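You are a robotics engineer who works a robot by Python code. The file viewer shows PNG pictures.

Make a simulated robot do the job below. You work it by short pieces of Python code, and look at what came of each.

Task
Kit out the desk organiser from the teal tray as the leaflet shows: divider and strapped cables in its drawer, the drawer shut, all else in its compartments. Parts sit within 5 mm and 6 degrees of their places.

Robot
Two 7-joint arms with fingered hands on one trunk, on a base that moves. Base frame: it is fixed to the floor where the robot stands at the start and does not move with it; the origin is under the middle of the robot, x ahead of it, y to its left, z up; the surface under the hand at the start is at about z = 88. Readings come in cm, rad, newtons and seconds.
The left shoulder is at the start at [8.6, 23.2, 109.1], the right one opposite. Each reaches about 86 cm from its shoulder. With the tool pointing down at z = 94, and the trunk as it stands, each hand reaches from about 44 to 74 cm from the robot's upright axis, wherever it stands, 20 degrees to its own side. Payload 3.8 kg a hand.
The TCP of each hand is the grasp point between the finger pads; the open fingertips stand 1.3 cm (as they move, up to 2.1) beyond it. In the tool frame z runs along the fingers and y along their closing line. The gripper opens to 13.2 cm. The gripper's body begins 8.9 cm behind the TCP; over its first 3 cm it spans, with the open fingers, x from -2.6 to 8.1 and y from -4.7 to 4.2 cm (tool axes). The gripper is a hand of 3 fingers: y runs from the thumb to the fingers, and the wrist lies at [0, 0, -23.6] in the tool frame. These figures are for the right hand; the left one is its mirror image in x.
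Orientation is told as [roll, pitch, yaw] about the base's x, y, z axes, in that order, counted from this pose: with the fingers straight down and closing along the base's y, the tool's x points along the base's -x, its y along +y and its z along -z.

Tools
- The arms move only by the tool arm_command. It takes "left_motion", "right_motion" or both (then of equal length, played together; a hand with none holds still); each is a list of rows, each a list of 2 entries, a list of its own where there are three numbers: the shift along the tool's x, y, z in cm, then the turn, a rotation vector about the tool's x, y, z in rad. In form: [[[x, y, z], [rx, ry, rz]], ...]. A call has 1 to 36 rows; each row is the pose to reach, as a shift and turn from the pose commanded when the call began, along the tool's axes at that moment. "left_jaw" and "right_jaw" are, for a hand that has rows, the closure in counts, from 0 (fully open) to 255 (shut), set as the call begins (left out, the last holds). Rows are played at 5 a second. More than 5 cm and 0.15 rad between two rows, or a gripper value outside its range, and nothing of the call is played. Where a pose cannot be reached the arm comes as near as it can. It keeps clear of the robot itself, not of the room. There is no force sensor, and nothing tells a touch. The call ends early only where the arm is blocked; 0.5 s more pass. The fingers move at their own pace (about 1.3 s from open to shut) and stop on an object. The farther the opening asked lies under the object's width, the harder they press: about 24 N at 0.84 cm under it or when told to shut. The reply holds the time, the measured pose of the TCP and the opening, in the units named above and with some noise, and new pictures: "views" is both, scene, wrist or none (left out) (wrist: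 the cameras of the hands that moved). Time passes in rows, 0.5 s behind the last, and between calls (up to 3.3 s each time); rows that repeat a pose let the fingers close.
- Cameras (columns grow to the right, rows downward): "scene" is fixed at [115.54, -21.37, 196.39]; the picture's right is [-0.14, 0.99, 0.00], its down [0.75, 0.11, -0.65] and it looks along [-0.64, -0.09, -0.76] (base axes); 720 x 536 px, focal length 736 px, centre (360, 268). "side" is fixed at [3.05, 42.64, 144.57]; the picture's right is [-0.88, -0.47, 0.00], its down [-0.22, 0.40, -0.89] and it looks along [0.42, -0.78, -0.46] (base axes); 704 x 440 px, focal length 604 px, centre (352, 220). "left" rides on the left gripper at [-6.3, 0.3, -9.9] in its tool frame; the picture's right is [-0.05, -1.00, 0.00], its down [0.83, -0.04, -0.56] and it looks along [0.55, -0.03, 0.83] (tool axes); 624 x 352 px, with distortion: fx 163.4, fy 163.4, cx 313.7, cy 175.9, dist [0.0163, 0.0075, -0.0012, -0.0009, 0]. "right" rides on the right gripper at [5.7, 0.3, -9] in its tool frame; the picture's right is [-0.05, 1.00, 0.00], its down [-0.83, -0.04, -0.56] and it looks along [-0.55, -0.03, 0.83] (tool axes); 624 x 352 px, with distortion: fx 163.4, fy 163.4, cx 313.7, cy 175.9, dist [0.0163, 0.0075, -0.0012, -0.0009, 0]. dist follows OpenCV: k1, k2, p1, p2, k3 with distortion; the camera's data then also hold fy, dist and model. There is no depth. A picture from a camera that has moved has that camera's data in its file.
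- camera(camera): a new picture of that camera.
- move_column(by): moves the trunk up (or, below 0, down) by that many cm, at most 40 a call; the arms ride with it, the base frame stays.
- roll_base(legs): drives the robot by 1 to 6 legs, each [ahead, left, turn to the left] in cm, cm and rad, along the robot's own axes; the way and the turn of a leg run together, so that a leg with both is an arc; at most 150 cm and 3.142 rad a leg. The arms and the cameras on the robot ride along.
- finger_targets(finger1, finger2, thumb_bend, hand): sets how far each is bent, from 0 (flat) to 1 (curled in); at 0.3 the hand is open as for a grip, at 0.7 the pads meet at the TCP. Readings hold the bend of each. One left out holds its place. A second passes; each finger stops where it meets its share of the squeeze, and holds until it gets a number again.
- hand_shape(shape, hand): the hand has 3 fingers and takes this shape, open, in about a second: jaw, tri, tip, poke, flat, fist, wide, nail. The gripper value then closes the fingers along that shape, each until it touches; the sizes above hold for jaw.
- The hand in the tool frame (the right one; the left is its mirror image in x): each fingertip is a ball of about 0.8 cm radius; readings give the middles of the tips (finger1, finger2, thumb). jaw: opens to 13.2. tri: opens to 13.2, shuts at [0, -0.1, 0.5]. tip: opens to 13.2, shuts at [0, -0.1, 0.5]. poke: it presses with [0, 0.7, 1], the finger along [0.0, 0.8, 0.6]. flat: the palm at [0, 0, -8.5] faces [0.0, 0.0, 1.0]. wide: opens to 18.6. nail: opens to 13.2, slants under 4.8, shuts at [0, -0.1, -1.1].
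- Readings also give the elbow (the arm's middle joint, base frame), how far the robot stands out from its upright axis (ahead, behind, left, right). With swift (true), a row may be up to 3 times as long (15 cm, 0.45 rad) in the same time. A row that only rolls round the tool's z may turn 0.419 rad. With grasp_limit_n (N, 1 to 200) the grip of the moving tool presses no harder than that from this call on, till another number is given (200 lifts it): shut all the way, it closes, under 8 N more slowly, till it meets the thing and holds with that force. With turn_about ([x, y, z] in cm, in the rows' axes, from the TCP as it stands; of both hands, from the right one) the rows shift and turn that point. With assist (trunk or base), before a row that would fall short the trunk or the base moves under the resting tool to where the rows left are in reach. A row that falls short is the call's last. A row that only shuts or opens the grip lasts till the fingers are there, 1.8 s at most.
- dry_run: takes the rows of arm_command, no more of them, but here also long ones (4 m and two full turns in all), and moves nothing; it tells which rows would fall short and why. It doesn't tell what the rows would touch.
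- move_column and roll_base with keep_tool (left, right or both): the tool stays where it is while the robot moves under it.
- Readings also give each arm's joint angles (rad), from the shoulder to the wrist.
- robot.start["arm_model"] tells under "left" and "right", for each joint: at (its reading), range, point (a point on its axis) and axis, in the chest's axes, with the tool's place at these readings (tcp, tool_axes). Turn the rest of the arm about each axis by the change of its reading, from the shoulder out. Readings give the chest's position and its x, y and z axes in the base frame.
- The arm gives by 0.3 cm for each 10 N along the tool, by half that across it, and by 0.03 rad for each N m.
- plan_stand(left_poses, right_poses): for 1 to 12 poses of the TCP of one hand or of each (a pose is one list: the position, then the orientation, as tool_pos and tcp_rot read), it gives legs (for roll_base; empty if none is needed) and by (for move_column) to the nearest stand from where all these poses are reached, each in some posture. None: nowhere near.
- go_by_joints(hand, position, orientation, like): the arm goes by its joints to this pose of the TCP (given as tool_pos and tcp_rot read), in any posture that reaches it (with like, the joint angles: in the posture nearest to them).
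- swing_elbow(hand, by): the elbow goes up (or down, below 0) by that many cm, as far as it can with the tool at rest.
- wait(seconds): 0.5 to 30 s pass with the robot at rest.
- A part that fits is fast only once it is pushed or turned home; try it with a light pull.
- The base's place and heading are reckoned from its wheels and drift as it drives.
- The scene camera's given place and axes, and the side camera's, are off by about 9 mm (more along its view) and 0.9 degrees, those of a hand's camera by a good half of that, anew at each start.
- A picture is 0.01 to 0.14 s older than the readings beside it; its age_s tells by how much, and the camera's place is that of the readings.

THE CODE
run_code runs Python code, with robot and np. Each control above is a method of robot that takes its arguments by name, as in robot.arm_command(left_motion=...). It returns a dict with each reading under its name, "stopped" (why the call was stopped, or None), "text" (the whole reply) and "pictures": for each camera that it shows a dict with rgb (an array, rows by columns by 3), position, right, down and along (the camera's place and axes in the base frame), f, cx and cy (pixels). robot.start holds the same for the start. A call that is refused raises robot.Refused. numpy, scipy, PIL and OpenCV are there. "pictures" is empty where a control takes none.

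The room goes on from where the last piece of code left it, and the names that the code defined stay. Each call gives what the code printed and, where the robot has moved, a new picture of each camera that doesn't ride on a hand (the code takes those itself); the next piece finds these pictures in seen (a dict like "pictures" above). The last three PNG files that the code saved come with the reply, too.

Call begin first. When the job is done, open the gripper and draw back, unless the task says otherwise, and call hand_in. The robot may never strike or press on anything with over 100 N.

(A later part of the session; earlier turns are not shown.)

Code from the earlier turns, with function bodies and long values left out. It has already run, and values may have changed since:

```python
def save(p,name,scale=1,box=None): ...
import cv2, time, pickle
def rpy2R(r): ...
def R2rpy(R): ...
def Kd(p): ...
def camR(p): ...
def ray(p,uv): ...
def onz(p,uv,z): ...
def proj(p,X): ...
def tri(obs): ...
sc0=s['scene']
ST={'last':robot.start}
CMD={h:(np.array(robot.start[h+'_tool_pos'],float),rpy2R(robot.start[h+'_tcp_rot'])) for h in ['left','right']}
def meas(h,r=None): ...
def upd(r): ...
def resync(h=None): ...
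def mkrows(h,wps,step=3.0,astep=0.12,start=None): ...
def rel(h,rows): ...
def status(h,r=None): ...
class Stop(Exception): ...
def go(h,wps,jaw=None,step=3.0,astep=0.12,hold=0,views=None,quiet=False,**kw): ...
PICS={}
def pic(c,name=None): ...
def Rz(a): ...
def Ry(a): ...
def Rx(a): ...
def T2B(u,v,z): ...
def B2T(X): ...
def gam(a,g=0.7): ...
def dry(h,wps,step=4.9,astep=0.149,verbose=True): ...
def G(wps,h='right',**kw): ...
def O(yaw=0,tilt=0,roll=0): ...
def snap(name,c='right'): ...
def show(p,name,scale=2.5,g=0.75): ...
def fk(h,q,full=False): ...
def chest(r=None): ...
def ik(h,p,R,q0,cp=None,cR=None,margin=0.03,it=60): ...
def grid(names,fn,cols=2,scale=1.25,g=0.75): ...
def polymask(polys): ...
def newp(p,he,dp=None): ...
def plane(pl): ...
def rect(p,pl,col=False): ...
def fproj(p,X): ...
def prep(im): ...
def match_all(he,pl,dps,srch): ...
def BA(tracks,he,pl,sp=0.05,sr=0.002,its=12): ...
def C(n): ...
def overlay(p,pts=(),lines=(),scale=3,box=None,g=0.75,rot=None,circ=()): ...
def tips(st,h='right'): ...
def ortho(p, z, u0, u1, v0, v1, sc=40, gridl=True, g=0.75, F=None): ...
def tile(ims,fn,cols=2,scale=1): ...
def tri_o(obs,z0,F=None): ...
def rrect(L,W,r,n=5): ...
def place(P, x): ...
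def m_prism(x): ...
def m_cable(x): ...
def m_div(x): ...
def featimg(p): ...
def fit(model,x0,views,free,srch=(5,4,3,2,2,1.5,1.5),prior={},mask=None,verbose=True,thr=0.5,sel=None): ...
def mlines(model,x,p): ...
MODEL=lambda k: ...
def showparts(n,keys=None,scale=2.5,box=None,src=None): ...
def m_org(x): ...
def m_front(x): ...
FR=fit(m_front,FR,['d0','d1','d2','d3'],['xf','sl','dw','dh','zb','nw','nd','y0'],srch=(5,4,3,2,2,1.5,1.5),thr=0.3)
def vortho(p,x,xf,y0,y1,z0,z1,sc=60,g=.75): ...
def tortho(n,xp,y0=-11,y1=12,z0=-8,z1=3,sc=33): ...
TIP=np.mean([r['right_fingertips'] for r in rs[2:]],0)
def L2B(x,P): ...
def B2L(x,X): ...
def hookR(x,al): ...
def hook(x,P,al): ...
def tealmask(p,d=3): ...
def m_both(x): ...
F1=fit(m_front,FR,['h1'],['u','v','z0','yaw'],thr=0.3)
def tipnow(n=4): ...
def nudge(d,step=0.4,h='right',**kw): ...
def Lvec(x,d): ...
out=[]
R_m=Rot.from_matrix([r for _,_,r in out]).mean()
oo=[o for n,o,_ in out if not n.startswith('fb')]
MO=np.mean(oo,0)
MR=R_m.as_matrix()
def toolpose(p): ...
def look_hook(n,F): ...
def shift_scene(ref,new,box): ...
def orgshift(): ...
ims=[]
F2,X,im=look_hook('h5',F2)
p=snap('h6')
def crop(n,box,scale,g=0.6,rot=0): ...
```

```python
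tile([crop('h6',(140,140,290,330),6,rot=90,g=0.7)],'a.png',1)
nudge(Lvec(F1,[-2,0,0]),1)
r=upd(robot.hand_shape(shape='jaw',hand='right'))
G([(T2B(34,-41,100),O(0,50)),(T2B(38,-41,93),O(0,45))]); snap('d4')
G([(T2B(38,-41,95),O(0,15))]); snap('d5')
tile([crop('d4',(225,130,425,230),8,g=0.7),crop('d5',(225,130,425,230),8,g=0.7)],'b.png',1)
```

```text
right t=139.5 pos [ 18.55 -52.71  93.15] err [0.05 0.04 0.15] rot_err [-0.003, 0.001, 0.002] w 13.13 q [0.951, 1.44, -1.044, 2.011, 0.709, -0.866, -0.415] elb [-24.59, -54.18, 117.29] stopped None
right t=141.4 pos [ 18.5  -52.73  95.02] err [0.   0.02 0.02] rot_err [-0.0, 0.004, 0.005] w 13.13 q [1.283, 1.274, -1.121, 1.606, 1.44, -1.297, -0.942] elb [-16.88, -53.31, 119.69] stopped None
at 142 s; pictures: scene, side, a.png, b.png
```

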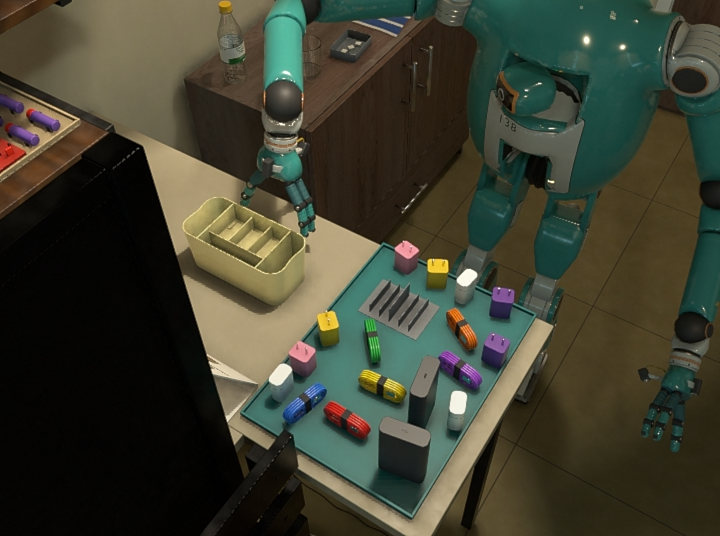

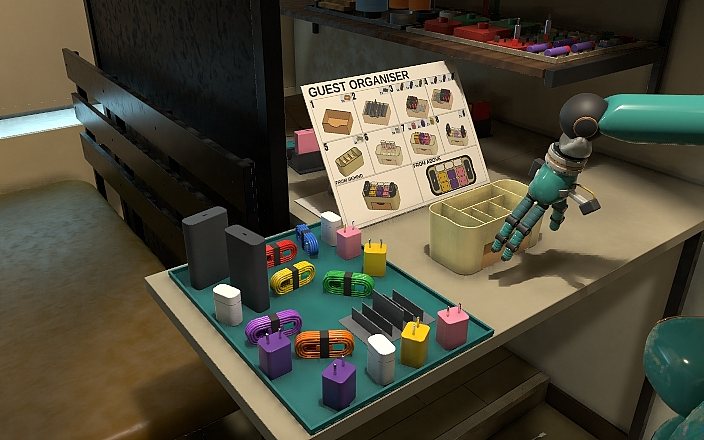

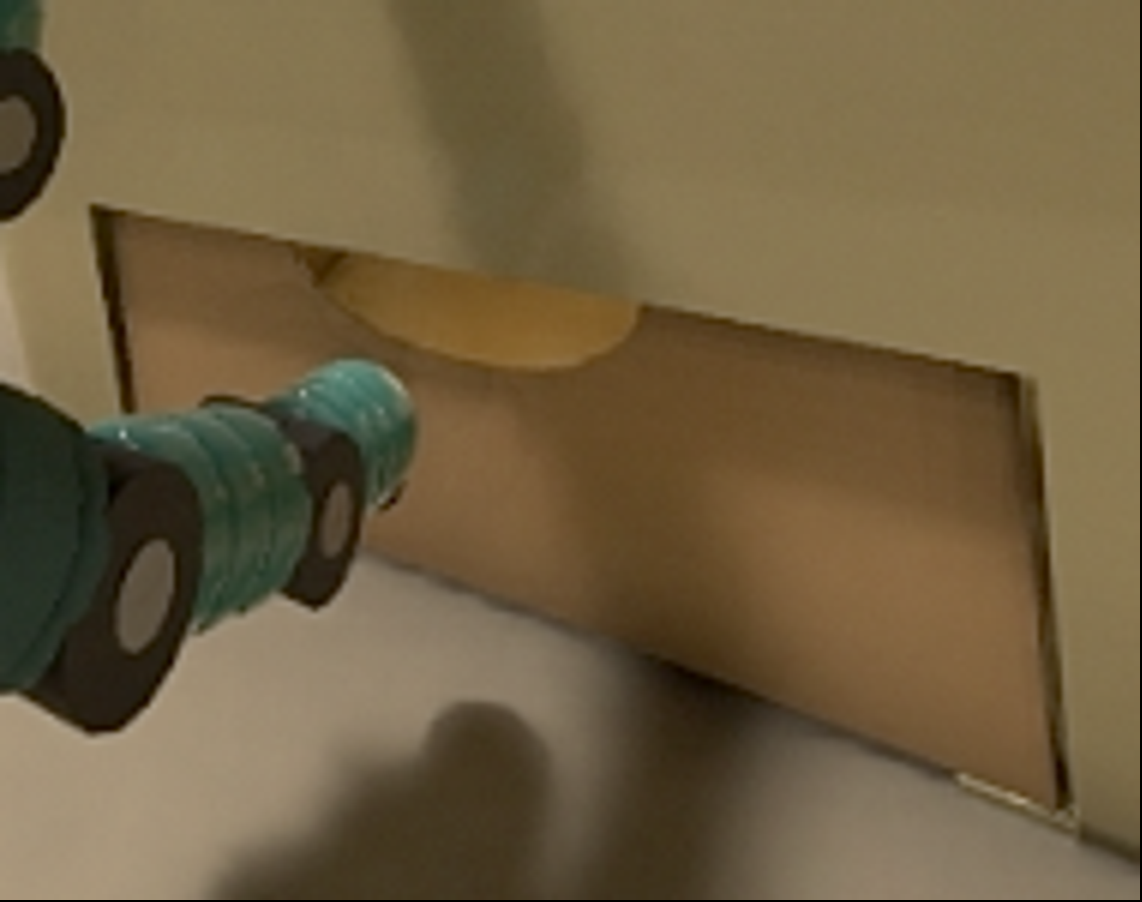

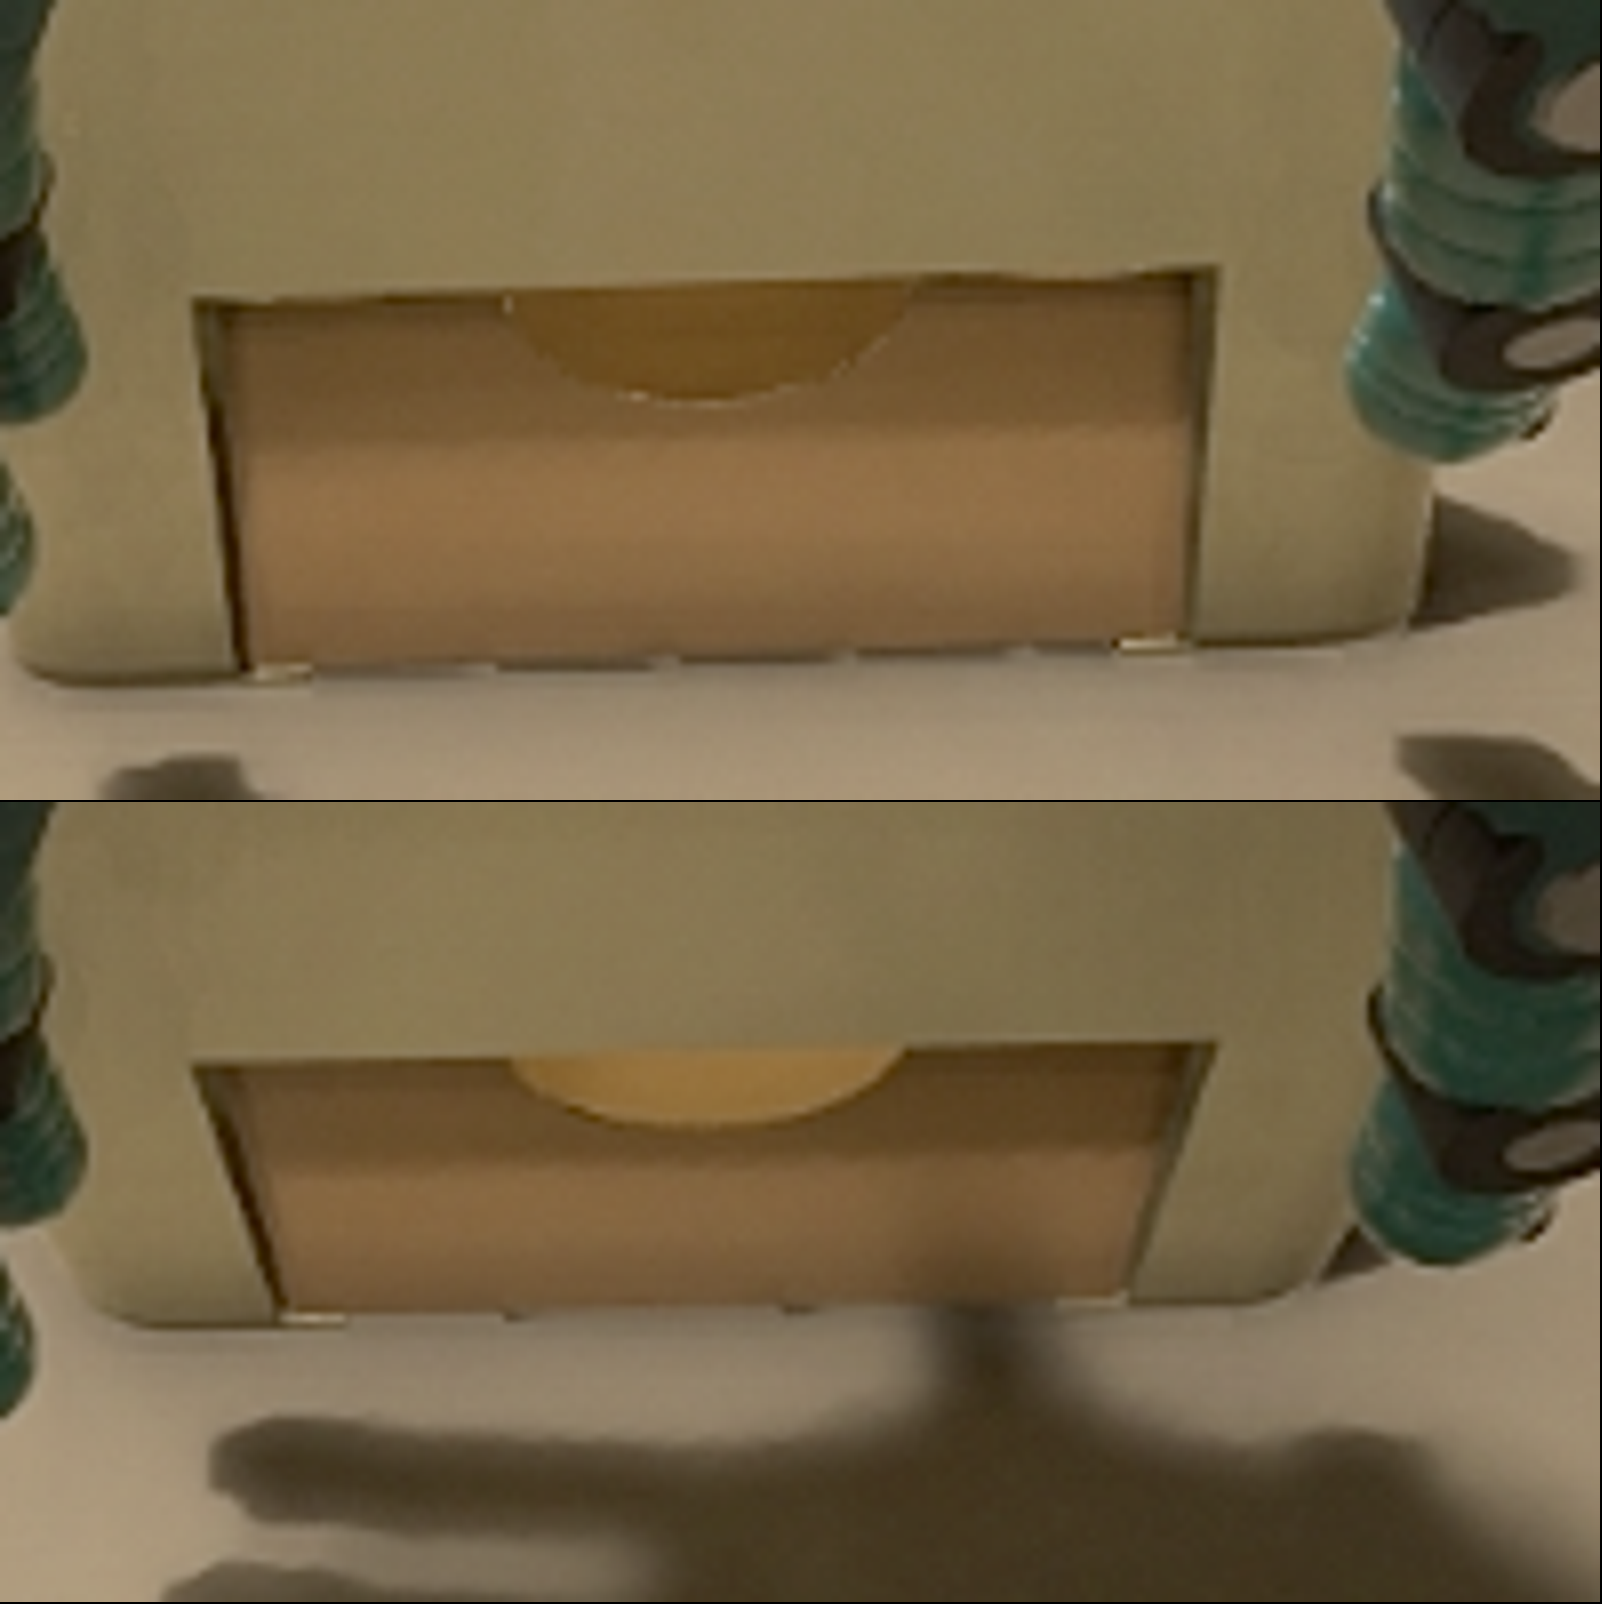

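```python
def m_open(x):
    f=lambda y,z:[x['xf']-x['sl']*z,y+x['y0'],z]
    w=x['dw']/2; h=x['dh']; W=x['W']/2
    P=[f(w-x.get('tp',0),0.4),f(w,h),f(-w,h),f(-w+x.get('tp',0),0.4),[-W-0.05,8.5,x['zr']],[-W-.05,-8.5,x['zr']]]; loops=[[0,1,2,3],[4,5]]
    g=lambda y,z:[x['xf']-x['sl']*z+x['rec'],y+x['y0'],z]
    a=x['nw']/2; d=x['nd']
    P+=[g(a*np.sin(t),x['nb']+d-d*np.cos(t)) for t in np.linspace(-1.15,1.15,11)]; loops.append(list(range(6,17)))
    return place(np.array(P),x),False,loops
OP=dict(FR,u=47.9,rec=0.5,nb=3.9,nw=5.5,nd=1.6,tp=0.0)
for n in ['d4','d5']: PICS[n]['mask']=tealmask(PICS[n])
for n in ['d4','d5','h6']: fit(m_open,OP,[n],['u','v','z0','yaw'],thr=0.25)
OP=fit(m_open,OP,['d4','d5','h6'],['u','v','yaw'],thr=0.25)
OP=fit(m_open,OP,['d4','d5','h6'],['u','v','yaw','z0','dh','dw','tp','rec','nb','nw','nd','zr'],thr=0.2,srch=(2,2,1.5,1.5))
ims=[]
for n in ['d4','d5','h6','h5','h4','h3']:
    F=fit(m_open,OP if n not in('h4','h3') else dict(OP,u=47.2 if n=='h4' else 47.0,rec=OP['rec'] if n=='h4' else 0.15),[n],['u','v','z0','yaw','rec'],thr=0.2,srch=(3,2,2,1.5,1.5))
    P0,R=toolpose(n); print(n,'tip',B2L(F,P0+R@TIP[0]))
    ims.append(overlay(C(n),lines=mlines(m_open,F,C(n)),scale=4,box=(260,110,390,240) if n[0]=='d' else (160,140,290,270)).rotate(90*(n[0]=='h')))
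tile(ims,'a.png',3)
```

```text
{'u': 47.69, 'v': -41.27, 'z0': 87.86, 'yaw': -2.08} n 257 med 0.15 sd [0.03 0.05 0.01 0.94]
{'u': 47.83, 'v': -41.23, 'z0': 87.85, 'yaw': -1.82} n 255 med 0.21 sd [0.04 0.03 0.02 0.26]
{'u': 47.9, 'v': -41.28, 'z0': 87.65, 'yaw': -1.3} n 302 med 0.18 sd [0.04 0.02 0.01 0.26]
{'u': 47.47, 'v': -41.42, 'yaw': -3.55} n 756 med 0.52 sd [0.01 0.02 0.2 ]
{'u': 47.76, 'v': -41.31, 'yaw': -2.23, 'z0': 86.22, 'dh': 7.18, 'dw': 13.49, 'tp': -0.0, 'rec': 0.66, 'nb': 5.5, 'nw': 6.06, 'nd': 1.94, 'zr': 11.68} n 799 med 0.28 sd [0.03 0.02 0.21 1.13 1.14 0.06 0.05 0.07 1.13 0.77 0.65 1.12]
{'u': 47.83, 'v': -41.28, 'z0': 86.24, 'yaw': -2.1, 'rec': 0.51} n 269 med 0.17 sd [0.04 0.05 0.01 0.94 0.12]
d4 tip [-10.74   7.31   5.46]
{'u': 47.9, 'v': -41.28, 'z0': 86.23, 'yaw': -2.81, 'rec': 0.53} n 264 med 0.32 sd [0.04 0.02 0.02 0.32 0.04]
d5 tip [-11.3    7.2    7.95]
{'u': 47.75, 'v': -41.29, 'z0': 86.19, 'yaw': -1.94, 'rec': 0.38} n 312 med 0.16 sd [0.03 0.02 0.01 0.25 0.04]
h6 tip [-8.01  0.08  6.38]
{'u': 47.66, 'v': -41.15, 'z0': 86.18, 'yaw': -1.58, 'rec': 0.4} n 259 med 0.14 sd [0.03 0.02 0.01 0.19 0.04]
h5 tip [-5.59  0.09  6.47]
{'u': 47.27, 'v': -41.26, 'z0': 86.21, 'yaw': -1.82, 'rec': 0.46} n 271 med 0.11 sd [0.03 0.02 0.01 0.18 0.03]
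h4 tip [-5.58  0.08  6.48]
{'u': 47.15, 'v': -41.23, 'z0': 86.09, 'yaw': -1.8, 'rec': 0.09} n 339 med 0.14 sd [0.02 0.01 0.01 0.15 0.04]
h3 tip [-6.16  0.18  6.62]
at 142 s; pictures: a.png
```

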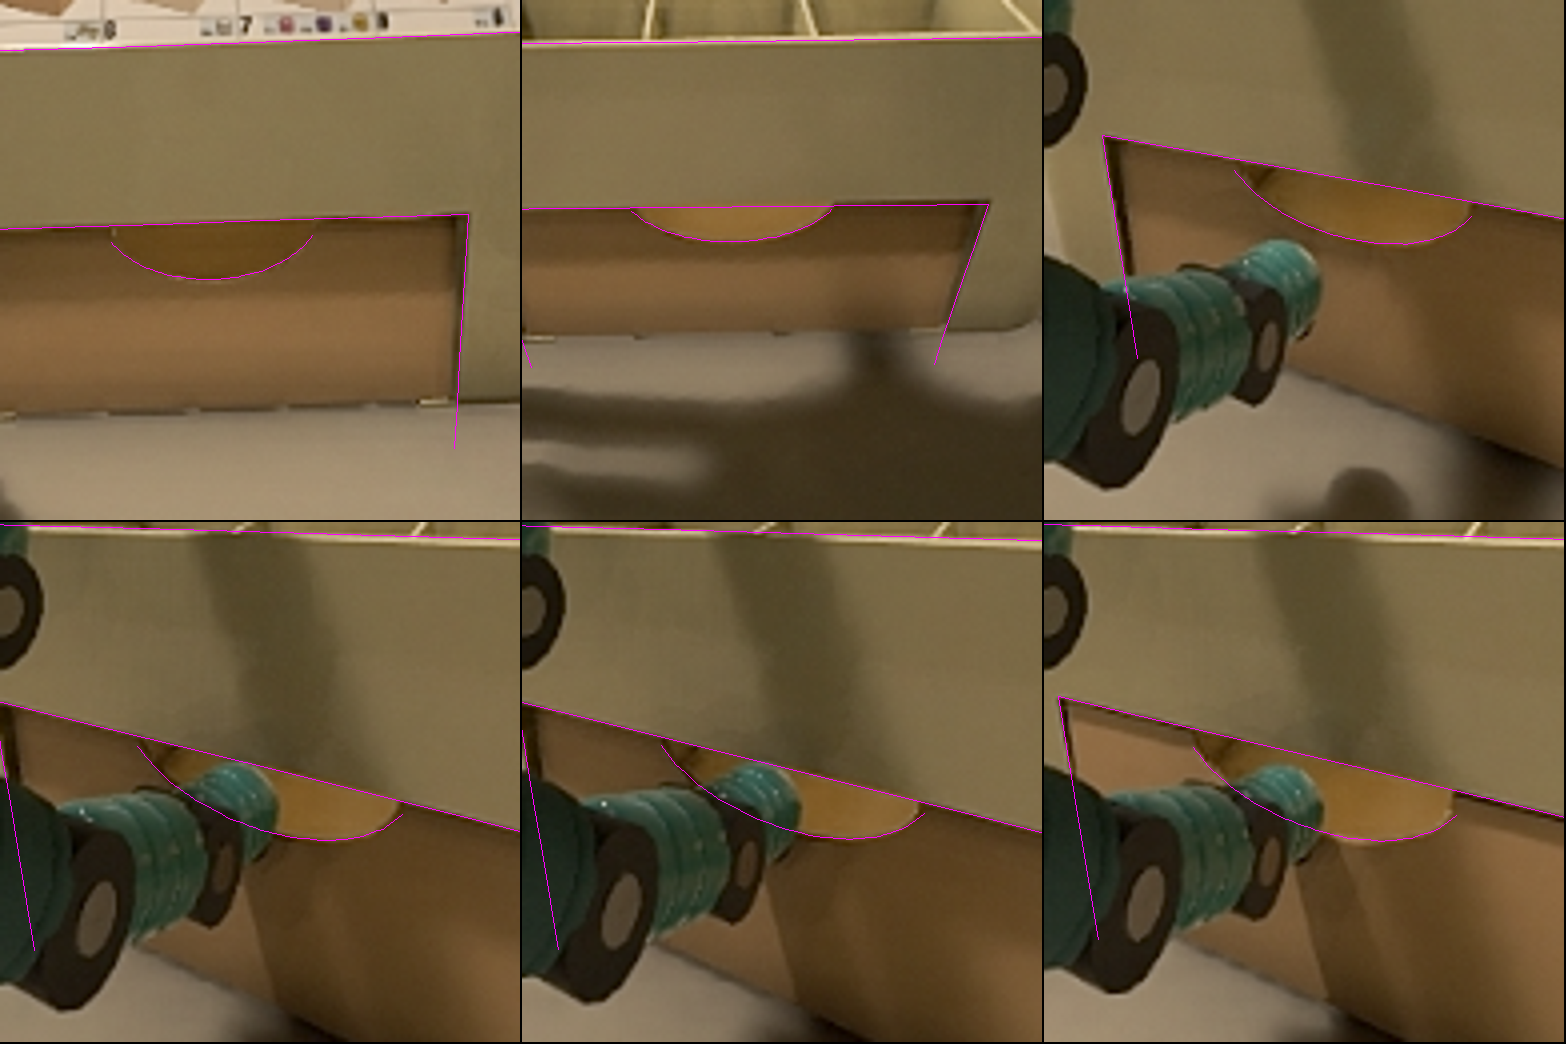

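```python
dz=87.85-OP['z0']
OP.update(z0=87.85,dh=OP['dh']-dz,nb=OP['nb']-dz,zr=OP['zr']-dz,xf=OP['xf']-OP['sl']*dz,u=47.75,v=-41.27,yaw=-1.85,rec=0.42)
print({k:round(OP[k],2) for k in ['dh','nb','zr','xf']})
G([(T2B(30,-41,102),O(0,40))])
r=upd(robot.finger_targets(finger1=0.3,finger2=1.0,thumb_bend=0.3,hand='right')); robot.wait(seconds=1.5)
TIP=tipnow(); print(TIP)
G([hook(OP,[-12,0.1,8],10),hook(OP,[-7.5,0.1,4.9],-14)])
def look_hook(n,F,fr=['u','v','z0','yaw','rec']):
    t=tipnow(2); p=snap(n); p['mask']=tealmask(p)
    F=fit(m_open,F,[n],fr,thr=0.2,srch=(4,3,2,2,1.5,1.5))
    P0,R=toolpose(n); X=B2L(F,P0+R@t[0]); print(n,'tip',X,'tool',t[0],'err',B2T(P0-CMD['right'][0]),B2T(meas('right')[0]-CMD['right'][0]))
    im=overlay(C(n),lines=mlines(m_open,F,C(n)),circ=[(P0+R@t[0],0.8)],scale=6,box=(160,140,290,270)).rotate(90,expand=True)
    return F,X,im
F2,X,im=look_hook('k1',OP); ims=[im]
nudge(Lvec(OP,np.array([-6.3,0.1,4.78])-X),0.3); F2,X,im=look_hook('k2',F2); ims.append(im)
tile(ims,'a.png')
```

```text
{'dh': 5.55, 'nb': 3.87, 'zr': 10.05, 'xf': -5.19}
right t=143.1 pos [ 11.21 -49.5  101.89] err [ 0.05  0.06 -0.11] rot_err [0.003, -0.004, 0.0] w 13.13 q [1.096, 1.742, -1.009, 2.292, 1.063, -0.958, -0.464] elb [-30.39, -53.24, 125.88] stopped None
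[[ 1.21  7.43  0.52]
 [-1.21 -2.19 -4.22]
 [-0.07 -7.51  0.39]]
right t=152.0 pos [ 19.06 -51.47  99.73] err [ 0.02  0.04 -0.1 ] rot_err [0.001, -0.0, 0.005] w 13.51 q [0.782, 1.272, -1.325, 1.963, -1.021, -1.255, -0.878] elb [-23.88, -53.17, 110.29] stopped None
{'u': 47.91, 'v': -41.26, 'z0': 87.75, 'yaw': -2.56, 'rec': 0.39} n 263 med 0.16 sd [0.04 0.06 0.01 0.62 0.1 ]
k1 tip [-7.85  0.09  4.72] tool [1.21 7.43 0.52] err [-0.18  0.09 -0.28] [ 0.01 -0.17 -0.21]
{'u': 47.81, 'v': -41.22, 'z0': 87.82, 'yaw': -2.37, 'rec': 0.46} n 204 med 0.19 sd [0.04 0.06 0.01 0.71 0.11]
k2 tip [-6.17  0.17  4.82] tool [1.21 7.43 0.52] err [-0.16  0.17 -0.18] [-0.05 -0.04 -0.24]
at 156 s; pictures: scene, side, a.png
```

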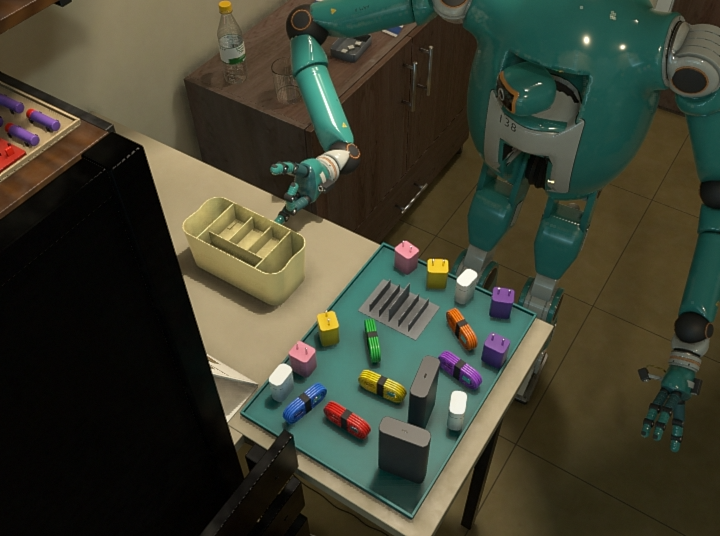

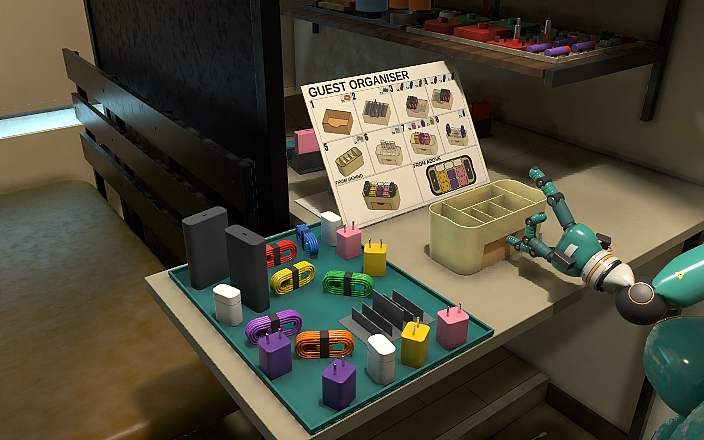

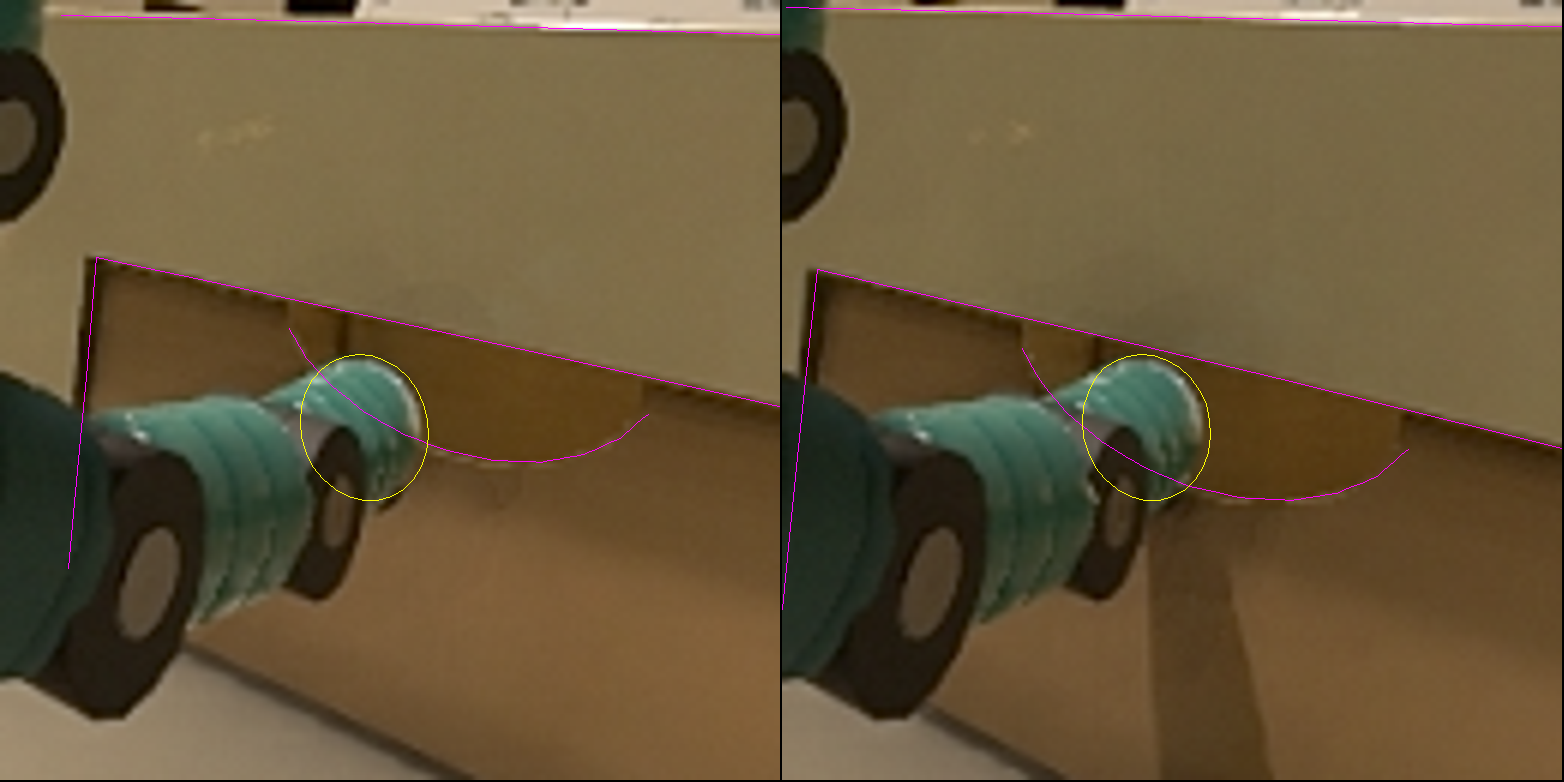

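```python
SREF=robot.camera(camera='scene')['pictures']['scene']
def orgshift(ref=None):
    s1=robot.camera(camera='scene')['pictures']['scene']; ref=ref or SREF
    return np.r_[shift_scene(ref,s1,(180,215,215,270)),shift_scene(ref,s1,(255,268,300,308))]
ims=[]
nudge(Lvec(OP,[0.3,-0.04,-0.05]),0.1)
for i in range(5):
    F2,X,im=look_hook('k%d'%(i+3),F2); ims.append(im); sh=orgshift(); print('shift',sh)
    if np.abs(sh).max()>0.35 or i==4: break
    nudge(Lvec(OP,[0.3,0,0]),0.1)
tile(ims,'a.png',3,0.7)
```

```text
{'u': 47.99, 'v': -41.28, 'z0': 87.94, 'yaw': -1.87, 'rec': 0.45} n 246 med 0.15 sd [0.04 0.04 0.01 0.51 0.09]
k3 tip [-5.92  0.18  4.69] tool [1.21 7.43 0.52] err [-0.02  0.09 -0.12] [ 0.01 -0.02 -0.29]
shift [ 0.    0.01  0.01 -0.01]
{'u': 47.96, 'v': -41.3, 'z0': 87.79, 'yaw': -1.84, 'rec': 0.37} n 304 med 0.14 sd [0.03 0.04 0.01 0.43 0.07]
k4 tip [-5.62  0.22  4.79] tool [1.23 7.42 0.57] err [-0.1   0.14 -0.21] [-0.1   0.05 -0.13]
shift [-0.14  0.14 -0.2   0.11]
{'u': 48.3, 'v': -41.29, 'z0': 87.86, 'yaw': -2.42, 'rec': 0.38} n 229 med 0.18 sd [0.04 0.05 0.01 0.6  0.09]
k5 tip [-5.64  0.16  4.84] tool [1.18 7.36 0.53] err [-0.03  0.11 -0.13] [-0.07 -0.02 -0.22]
shift [-1.1   1.07 -1.46  1.38]
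at 164 s; pictures: scene, side, a.png
```

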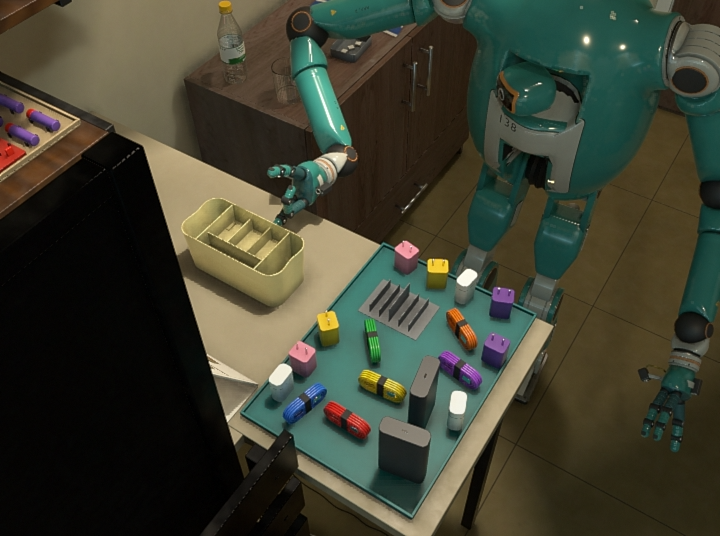

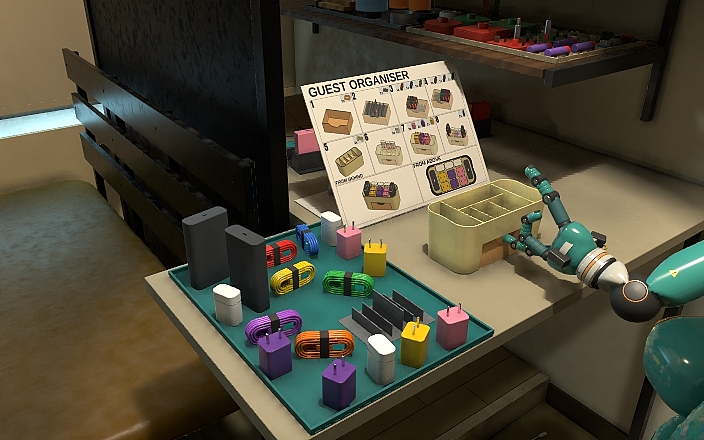

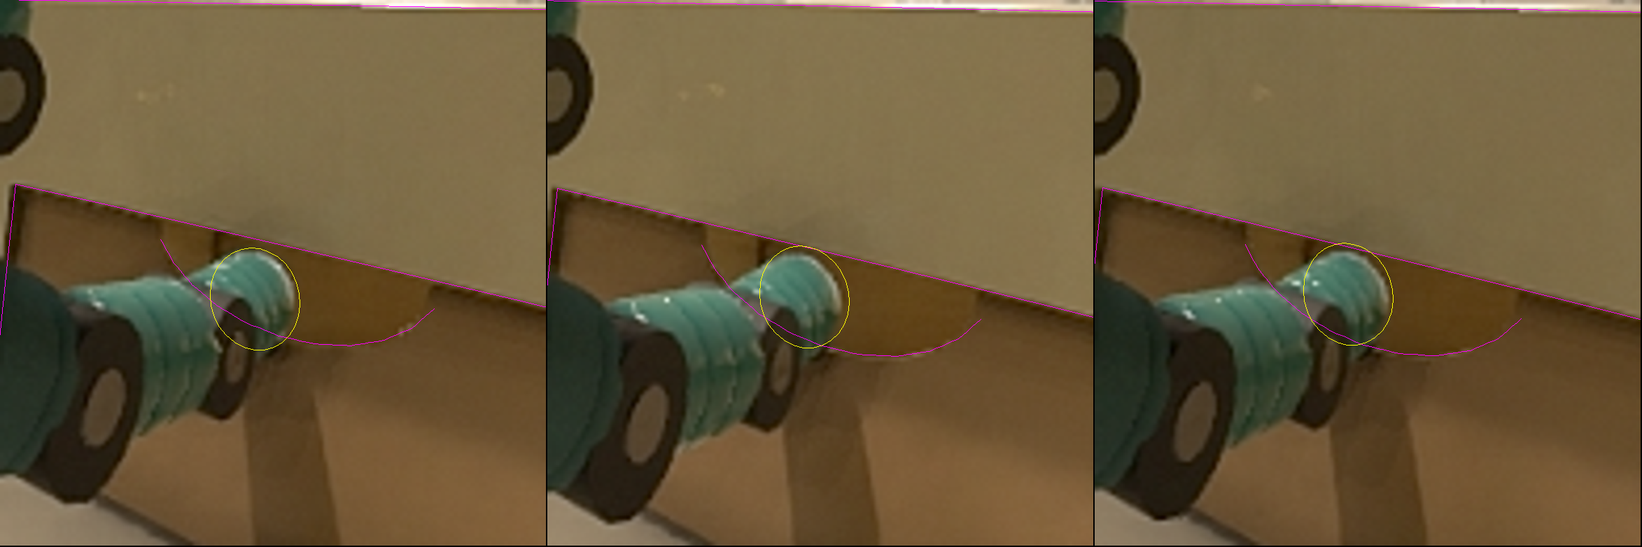

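```python
TIPm=tipnow(10)[0]; print(TIPm)
def reltip(n,F,tip):
    p=snap(n); p['mask']=tealmask(p)
    F=fit(m_open,dict(F,rec=0.42),[n],['u','v','z0','yaw'],thr=0.2,srch=(4,3,2,2,1.5,1.5),verbose=False,prior={'yaw':0.3})
    P0,R=toolpose(n); return F,B2L(F,P0+R@tip)
def probe(dz,dy=0,back=0.8,st=0.08,nmax=22):
    nudge(Lvec(OP,[-back,0,0]),0.3); nudge(Lvec(OP,[0,dy,dz]),0.3)
    ref=robot.camera(camera='scene')['pictures']['scene']
    for i in range(nmax):
        nudge(Lvec(OP,[st,0,0]),0.1)
        sh=orgshift(ref)
        if np.abs(sh).max()>0.08: break
    return i,sh
F2['yaw']=-2.0
for dz in [-0.15,-0.15,-0.2]:
    i,sh=probe(dz); F2,X=reltip('kp',F2,TIPm); print(i,sh,X,round(F2['u'],2),tipnow(2)[0])
```

```text
[1.15 7.35 0.53]
9 [-0.71  0.59 -0.6   0.58] [-5.76  0.1   4.75] 48.43 [1.17 7.3  0.53]
6 [-0.23  0.13 -0.22  0.07] [-6.04  0.18  4.51] 48.56 [1.17 7.38 0.42]
11 [-0.46  0.43 -0.52  0.29] [-6.12  0.2   4.27] 48.61 [1.24 7.45 0.48]
at 192 s; pictures: scene, side
```

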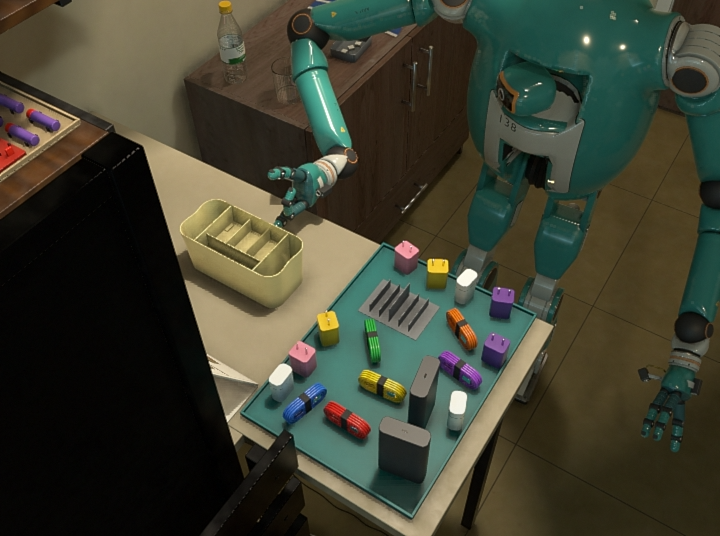

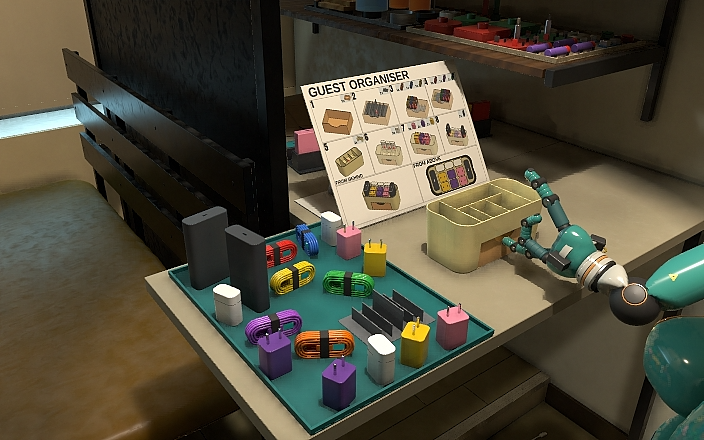

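```python
for dz,back in [(0.95,0.6),(-0.12,0.5),(-0.12,0.5)]:
    i,sh=probe(dz,back=back,nmax=16); F2,X=reltip('kp',F2,TIPm); print(i,sh,X,round(F2['u'],2),tipnow(2)[0], B2T(CMD['right'][0]))
    P0,R=toolpose('kp'); ims.append(overlay(C('kp'),lines=mlines(m_open,F2,C('kp')),circ=[(P0+R@TIPm,0.8)],scale=8,box=(190,170,255,235)).rotate(90,expand=True))
tile(ims[-3:],'a.png',3)
```

```text
5 [-0.18  0.3  -0.48  0.46] [-6.28  0.22  5.32] 48.74 [1.23 7.43 0.53] [ 40.24 -39.75 100.3 ]
10 [-0.22  0.55 -0.51  0.7 ] [-6.1   0.14  5.17] 48.95 [1.2  7.32 0.48] [ 40.62 -39.76 100.18]
15 [-0.    0.01  0.01  0.  ] [-5.26  0.12  5.01] 48.98 [1.2  7.4  0.63] [ 41.4  -39.79 100.06]
at 215 s; pictures: scene, side, a.png
```

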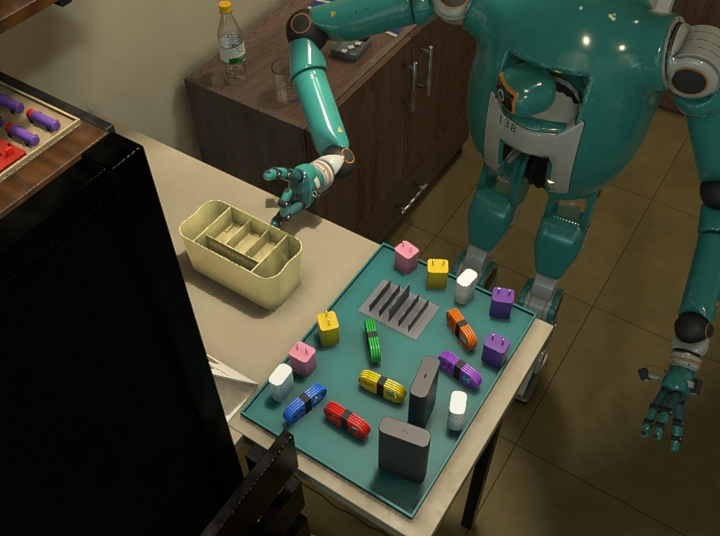

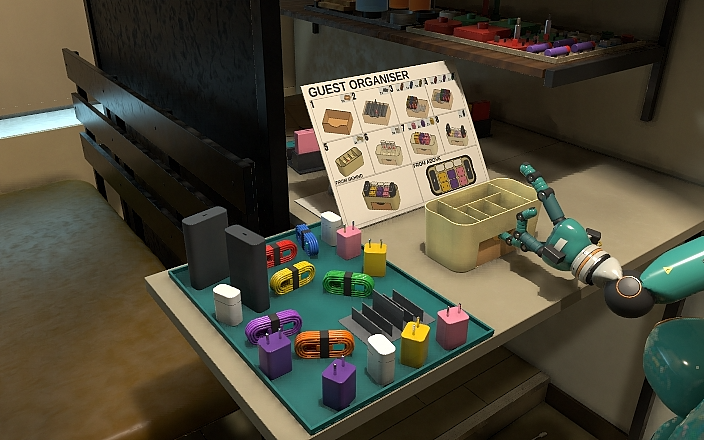

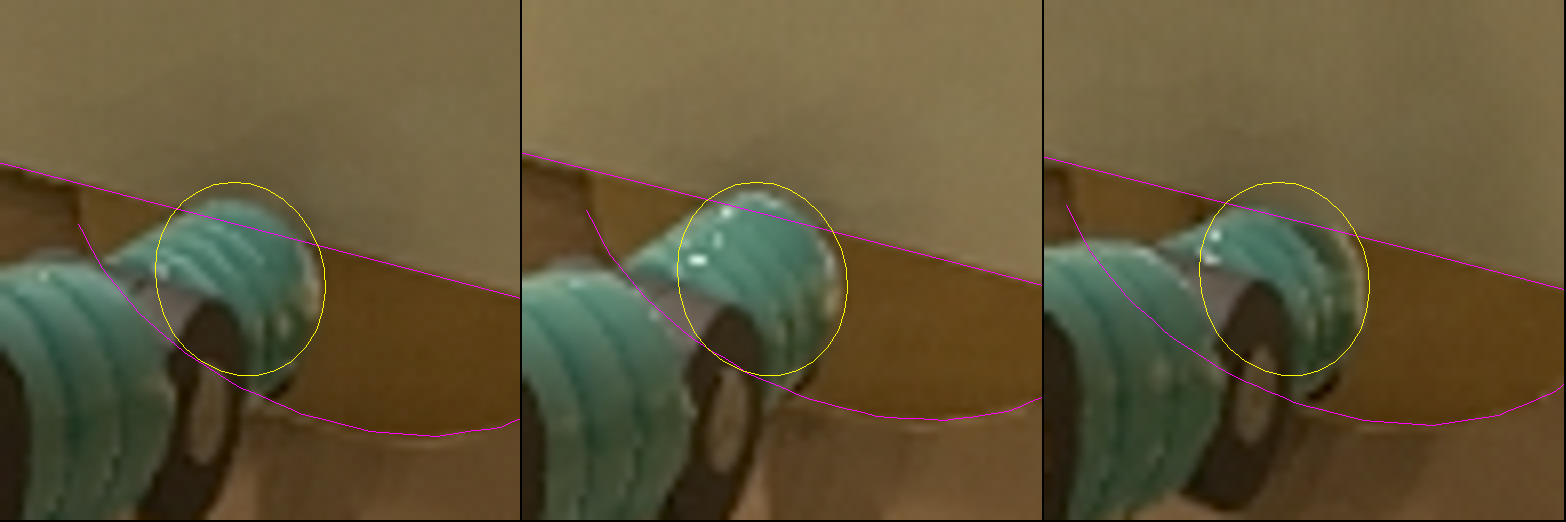

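```python
ref=robot.camera(camera='scene')['pictures']['scene']; ims=[]
def viewtip(n,box=(170,150,275,255),sc=5):
    global F2
    F2,X=reltip(n,F2,TIPm); t=tipnow(2)[0]; print(X,round(F2['u'],2),t,ST['last']['right_bend'])
    P0,R=toolpose(n); return overlay(C(n),circ=[(P0+R@t,0.8)],scale=sc,box=box).rotate(90,expand=True)
for i in range(9):
    nudge(Lvec(OP,[0.1,0,0]),0.1); sh=orgshift(ref); print(i,sh)
    if i%3==2 or np.abs(sh).max()>0.15: ims.append(viewtip('kq'))
    if np.abs(sh).max()>0.15: break
tile(ims,'a.png',3)
```

```text
0 [-0.01 -0.02  0.02 -0.02]
1 [-0.01 -0.02  0.   -0.01]
2 [-0.01 -0.02 -0.   -0.02]
[-4.8   0.12  5.06] 48.87 [1.19 7.36 0.52] [0.3, 1.0, 0.3]
3 [ 0.16 -0.11  0.19 -0.2 ]
[-4.76  0.16  5.07] 48.93 [1.14 7.45 0.48] [0.3, 1.0, 0.3]
at 220 s; pictures: scene, side, a.png
```

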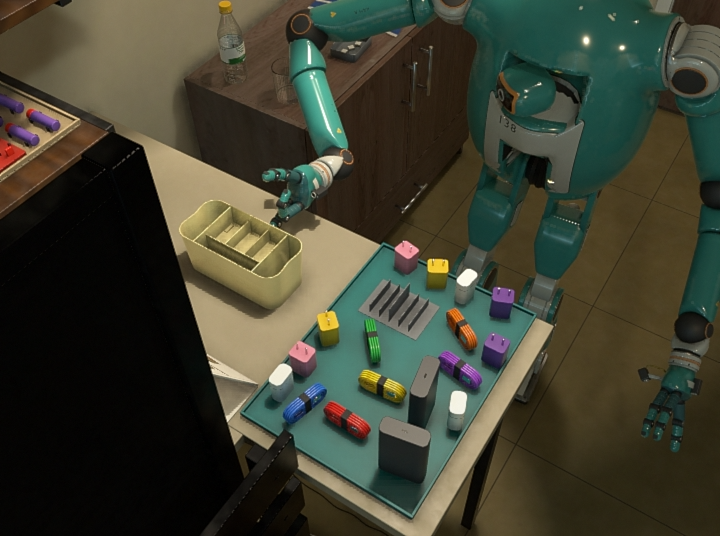

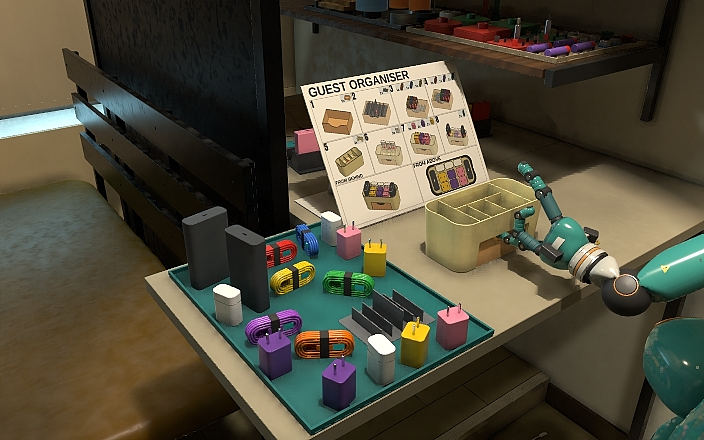

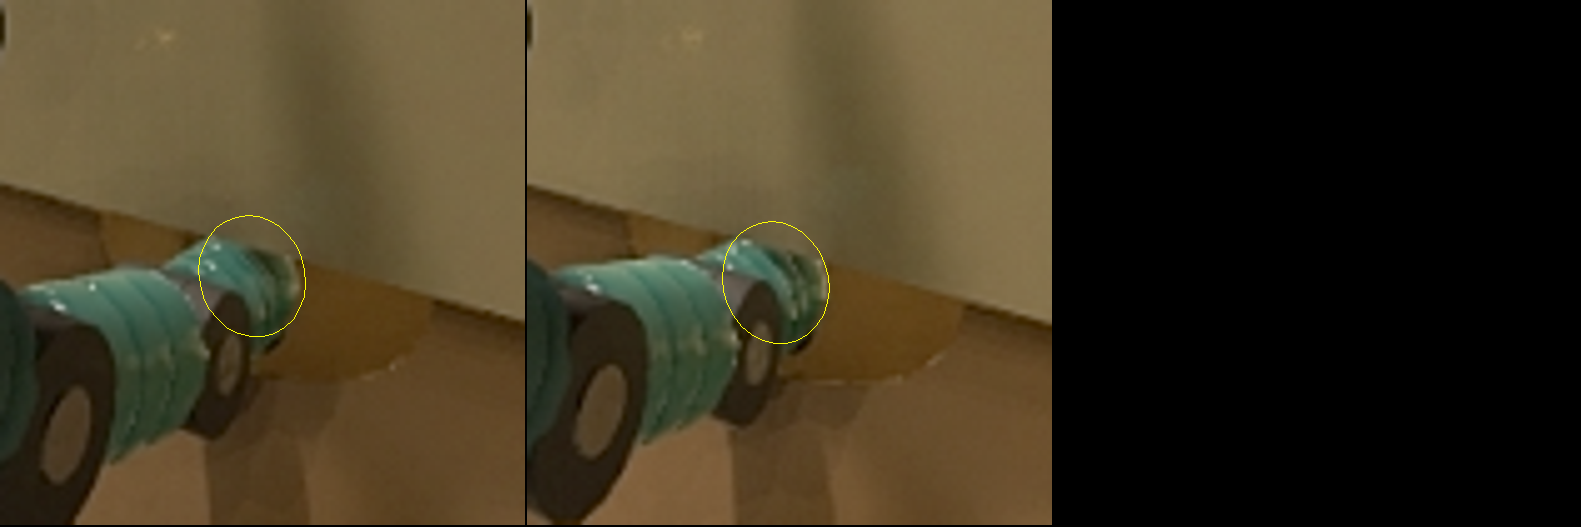

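```python
ims=[]
nudge(Lvec(OP,[0,0,-0.35]),0.1); print(orgshift(ref)); ims.append(viewtip('kq',(150,130,300,280),3.5))
for i in range(2):
    nudge(Lvec(OP,[-0.6,0,-0.03]),0.15); print(orgshift(ref)); ims.append(viewtip('kq',(150,130,300,280),3.5))
tile(ims,'a.png',3)
```

```text
[ 0.15 -0.19  0.17 -0.16]
[-4.71  0.17  4.99] 48.95 [1.16 7.41 0.54] [0.3, 1.0, 0.3]
[ 0.14 -0.18  0.22 -0.16]
[-5.34  0.18  4.81] 48.98 [1.18 7.13 0.54] [0.32, 1.0, 0.3]
[ 0.04 -0.11  0.18 -0.13]
[-6.01  0.1   4.81] 48.86 [1.23 7.41 0.59] [0.3, 1.0, 0.3]
at 229 s; pictures: scene, side, a.png
```

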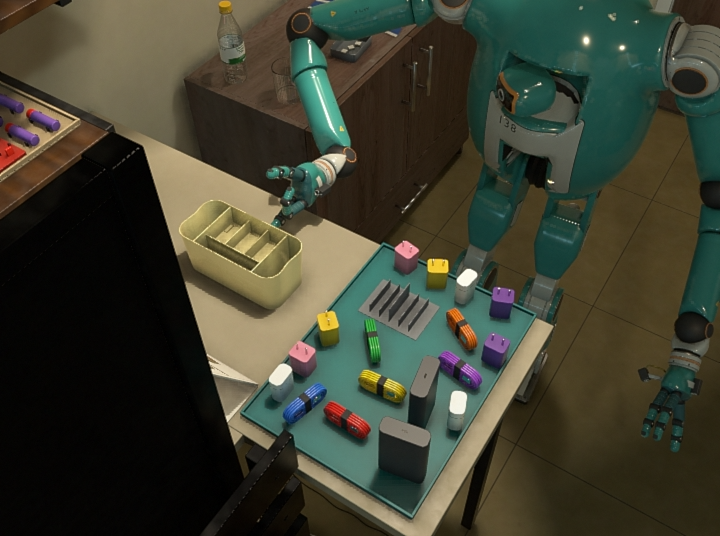

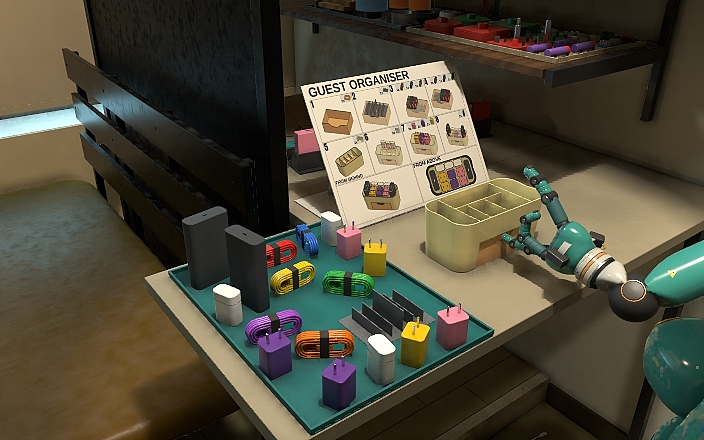

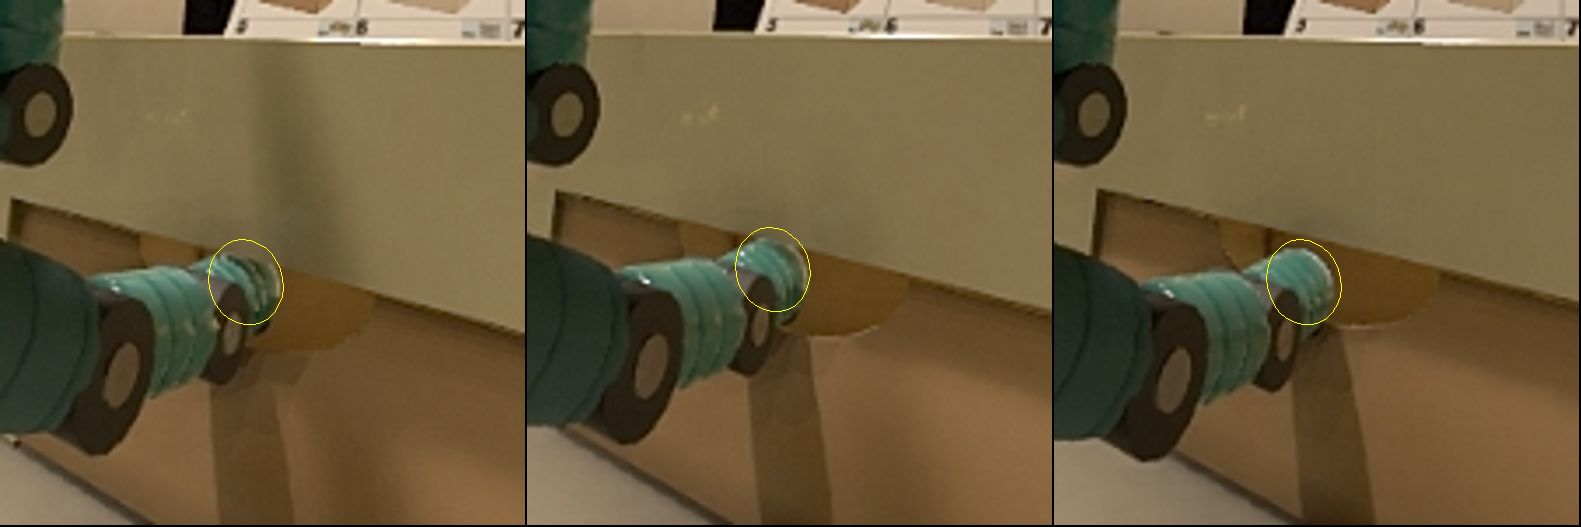

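```python
nudge(Lvec(OP,[-1.8,0,0]),0.5); p=snap('k9'); p['mask']=tealmask(p)
for n in ['k1','k9']:
    F=fit(m_open,dict(F2,u=47.9) if n=='k1' else F2,[n],['u','v','z0','yaw','rec'],thr=0.2,prior={'yaw':0.3})
tile([crop('k1',(130,140,290,330),4,rot=90,g=0.7),crop('k9',(130,140,290,330),4,rot=90,g=0.7)],'a.png',2)
```

```text
{'u': 47.91, 'v': -41.25, 'z0': 87.75, 'yaw': -2.4, 'rec': 0.39} n 265 med 0.16 sd [0.04 0.03 0.01 0.27 0.1 ]
{'u': 49.04, 'v': -41.35, 'z0': 87.91, 'yaw': -2.46, 'rec': 0.38} n 257 med 0.17 sd [0.04 0.03 0.01 0.27 0.1 ]
at 230 s; pictures: scene, side, a.png
```

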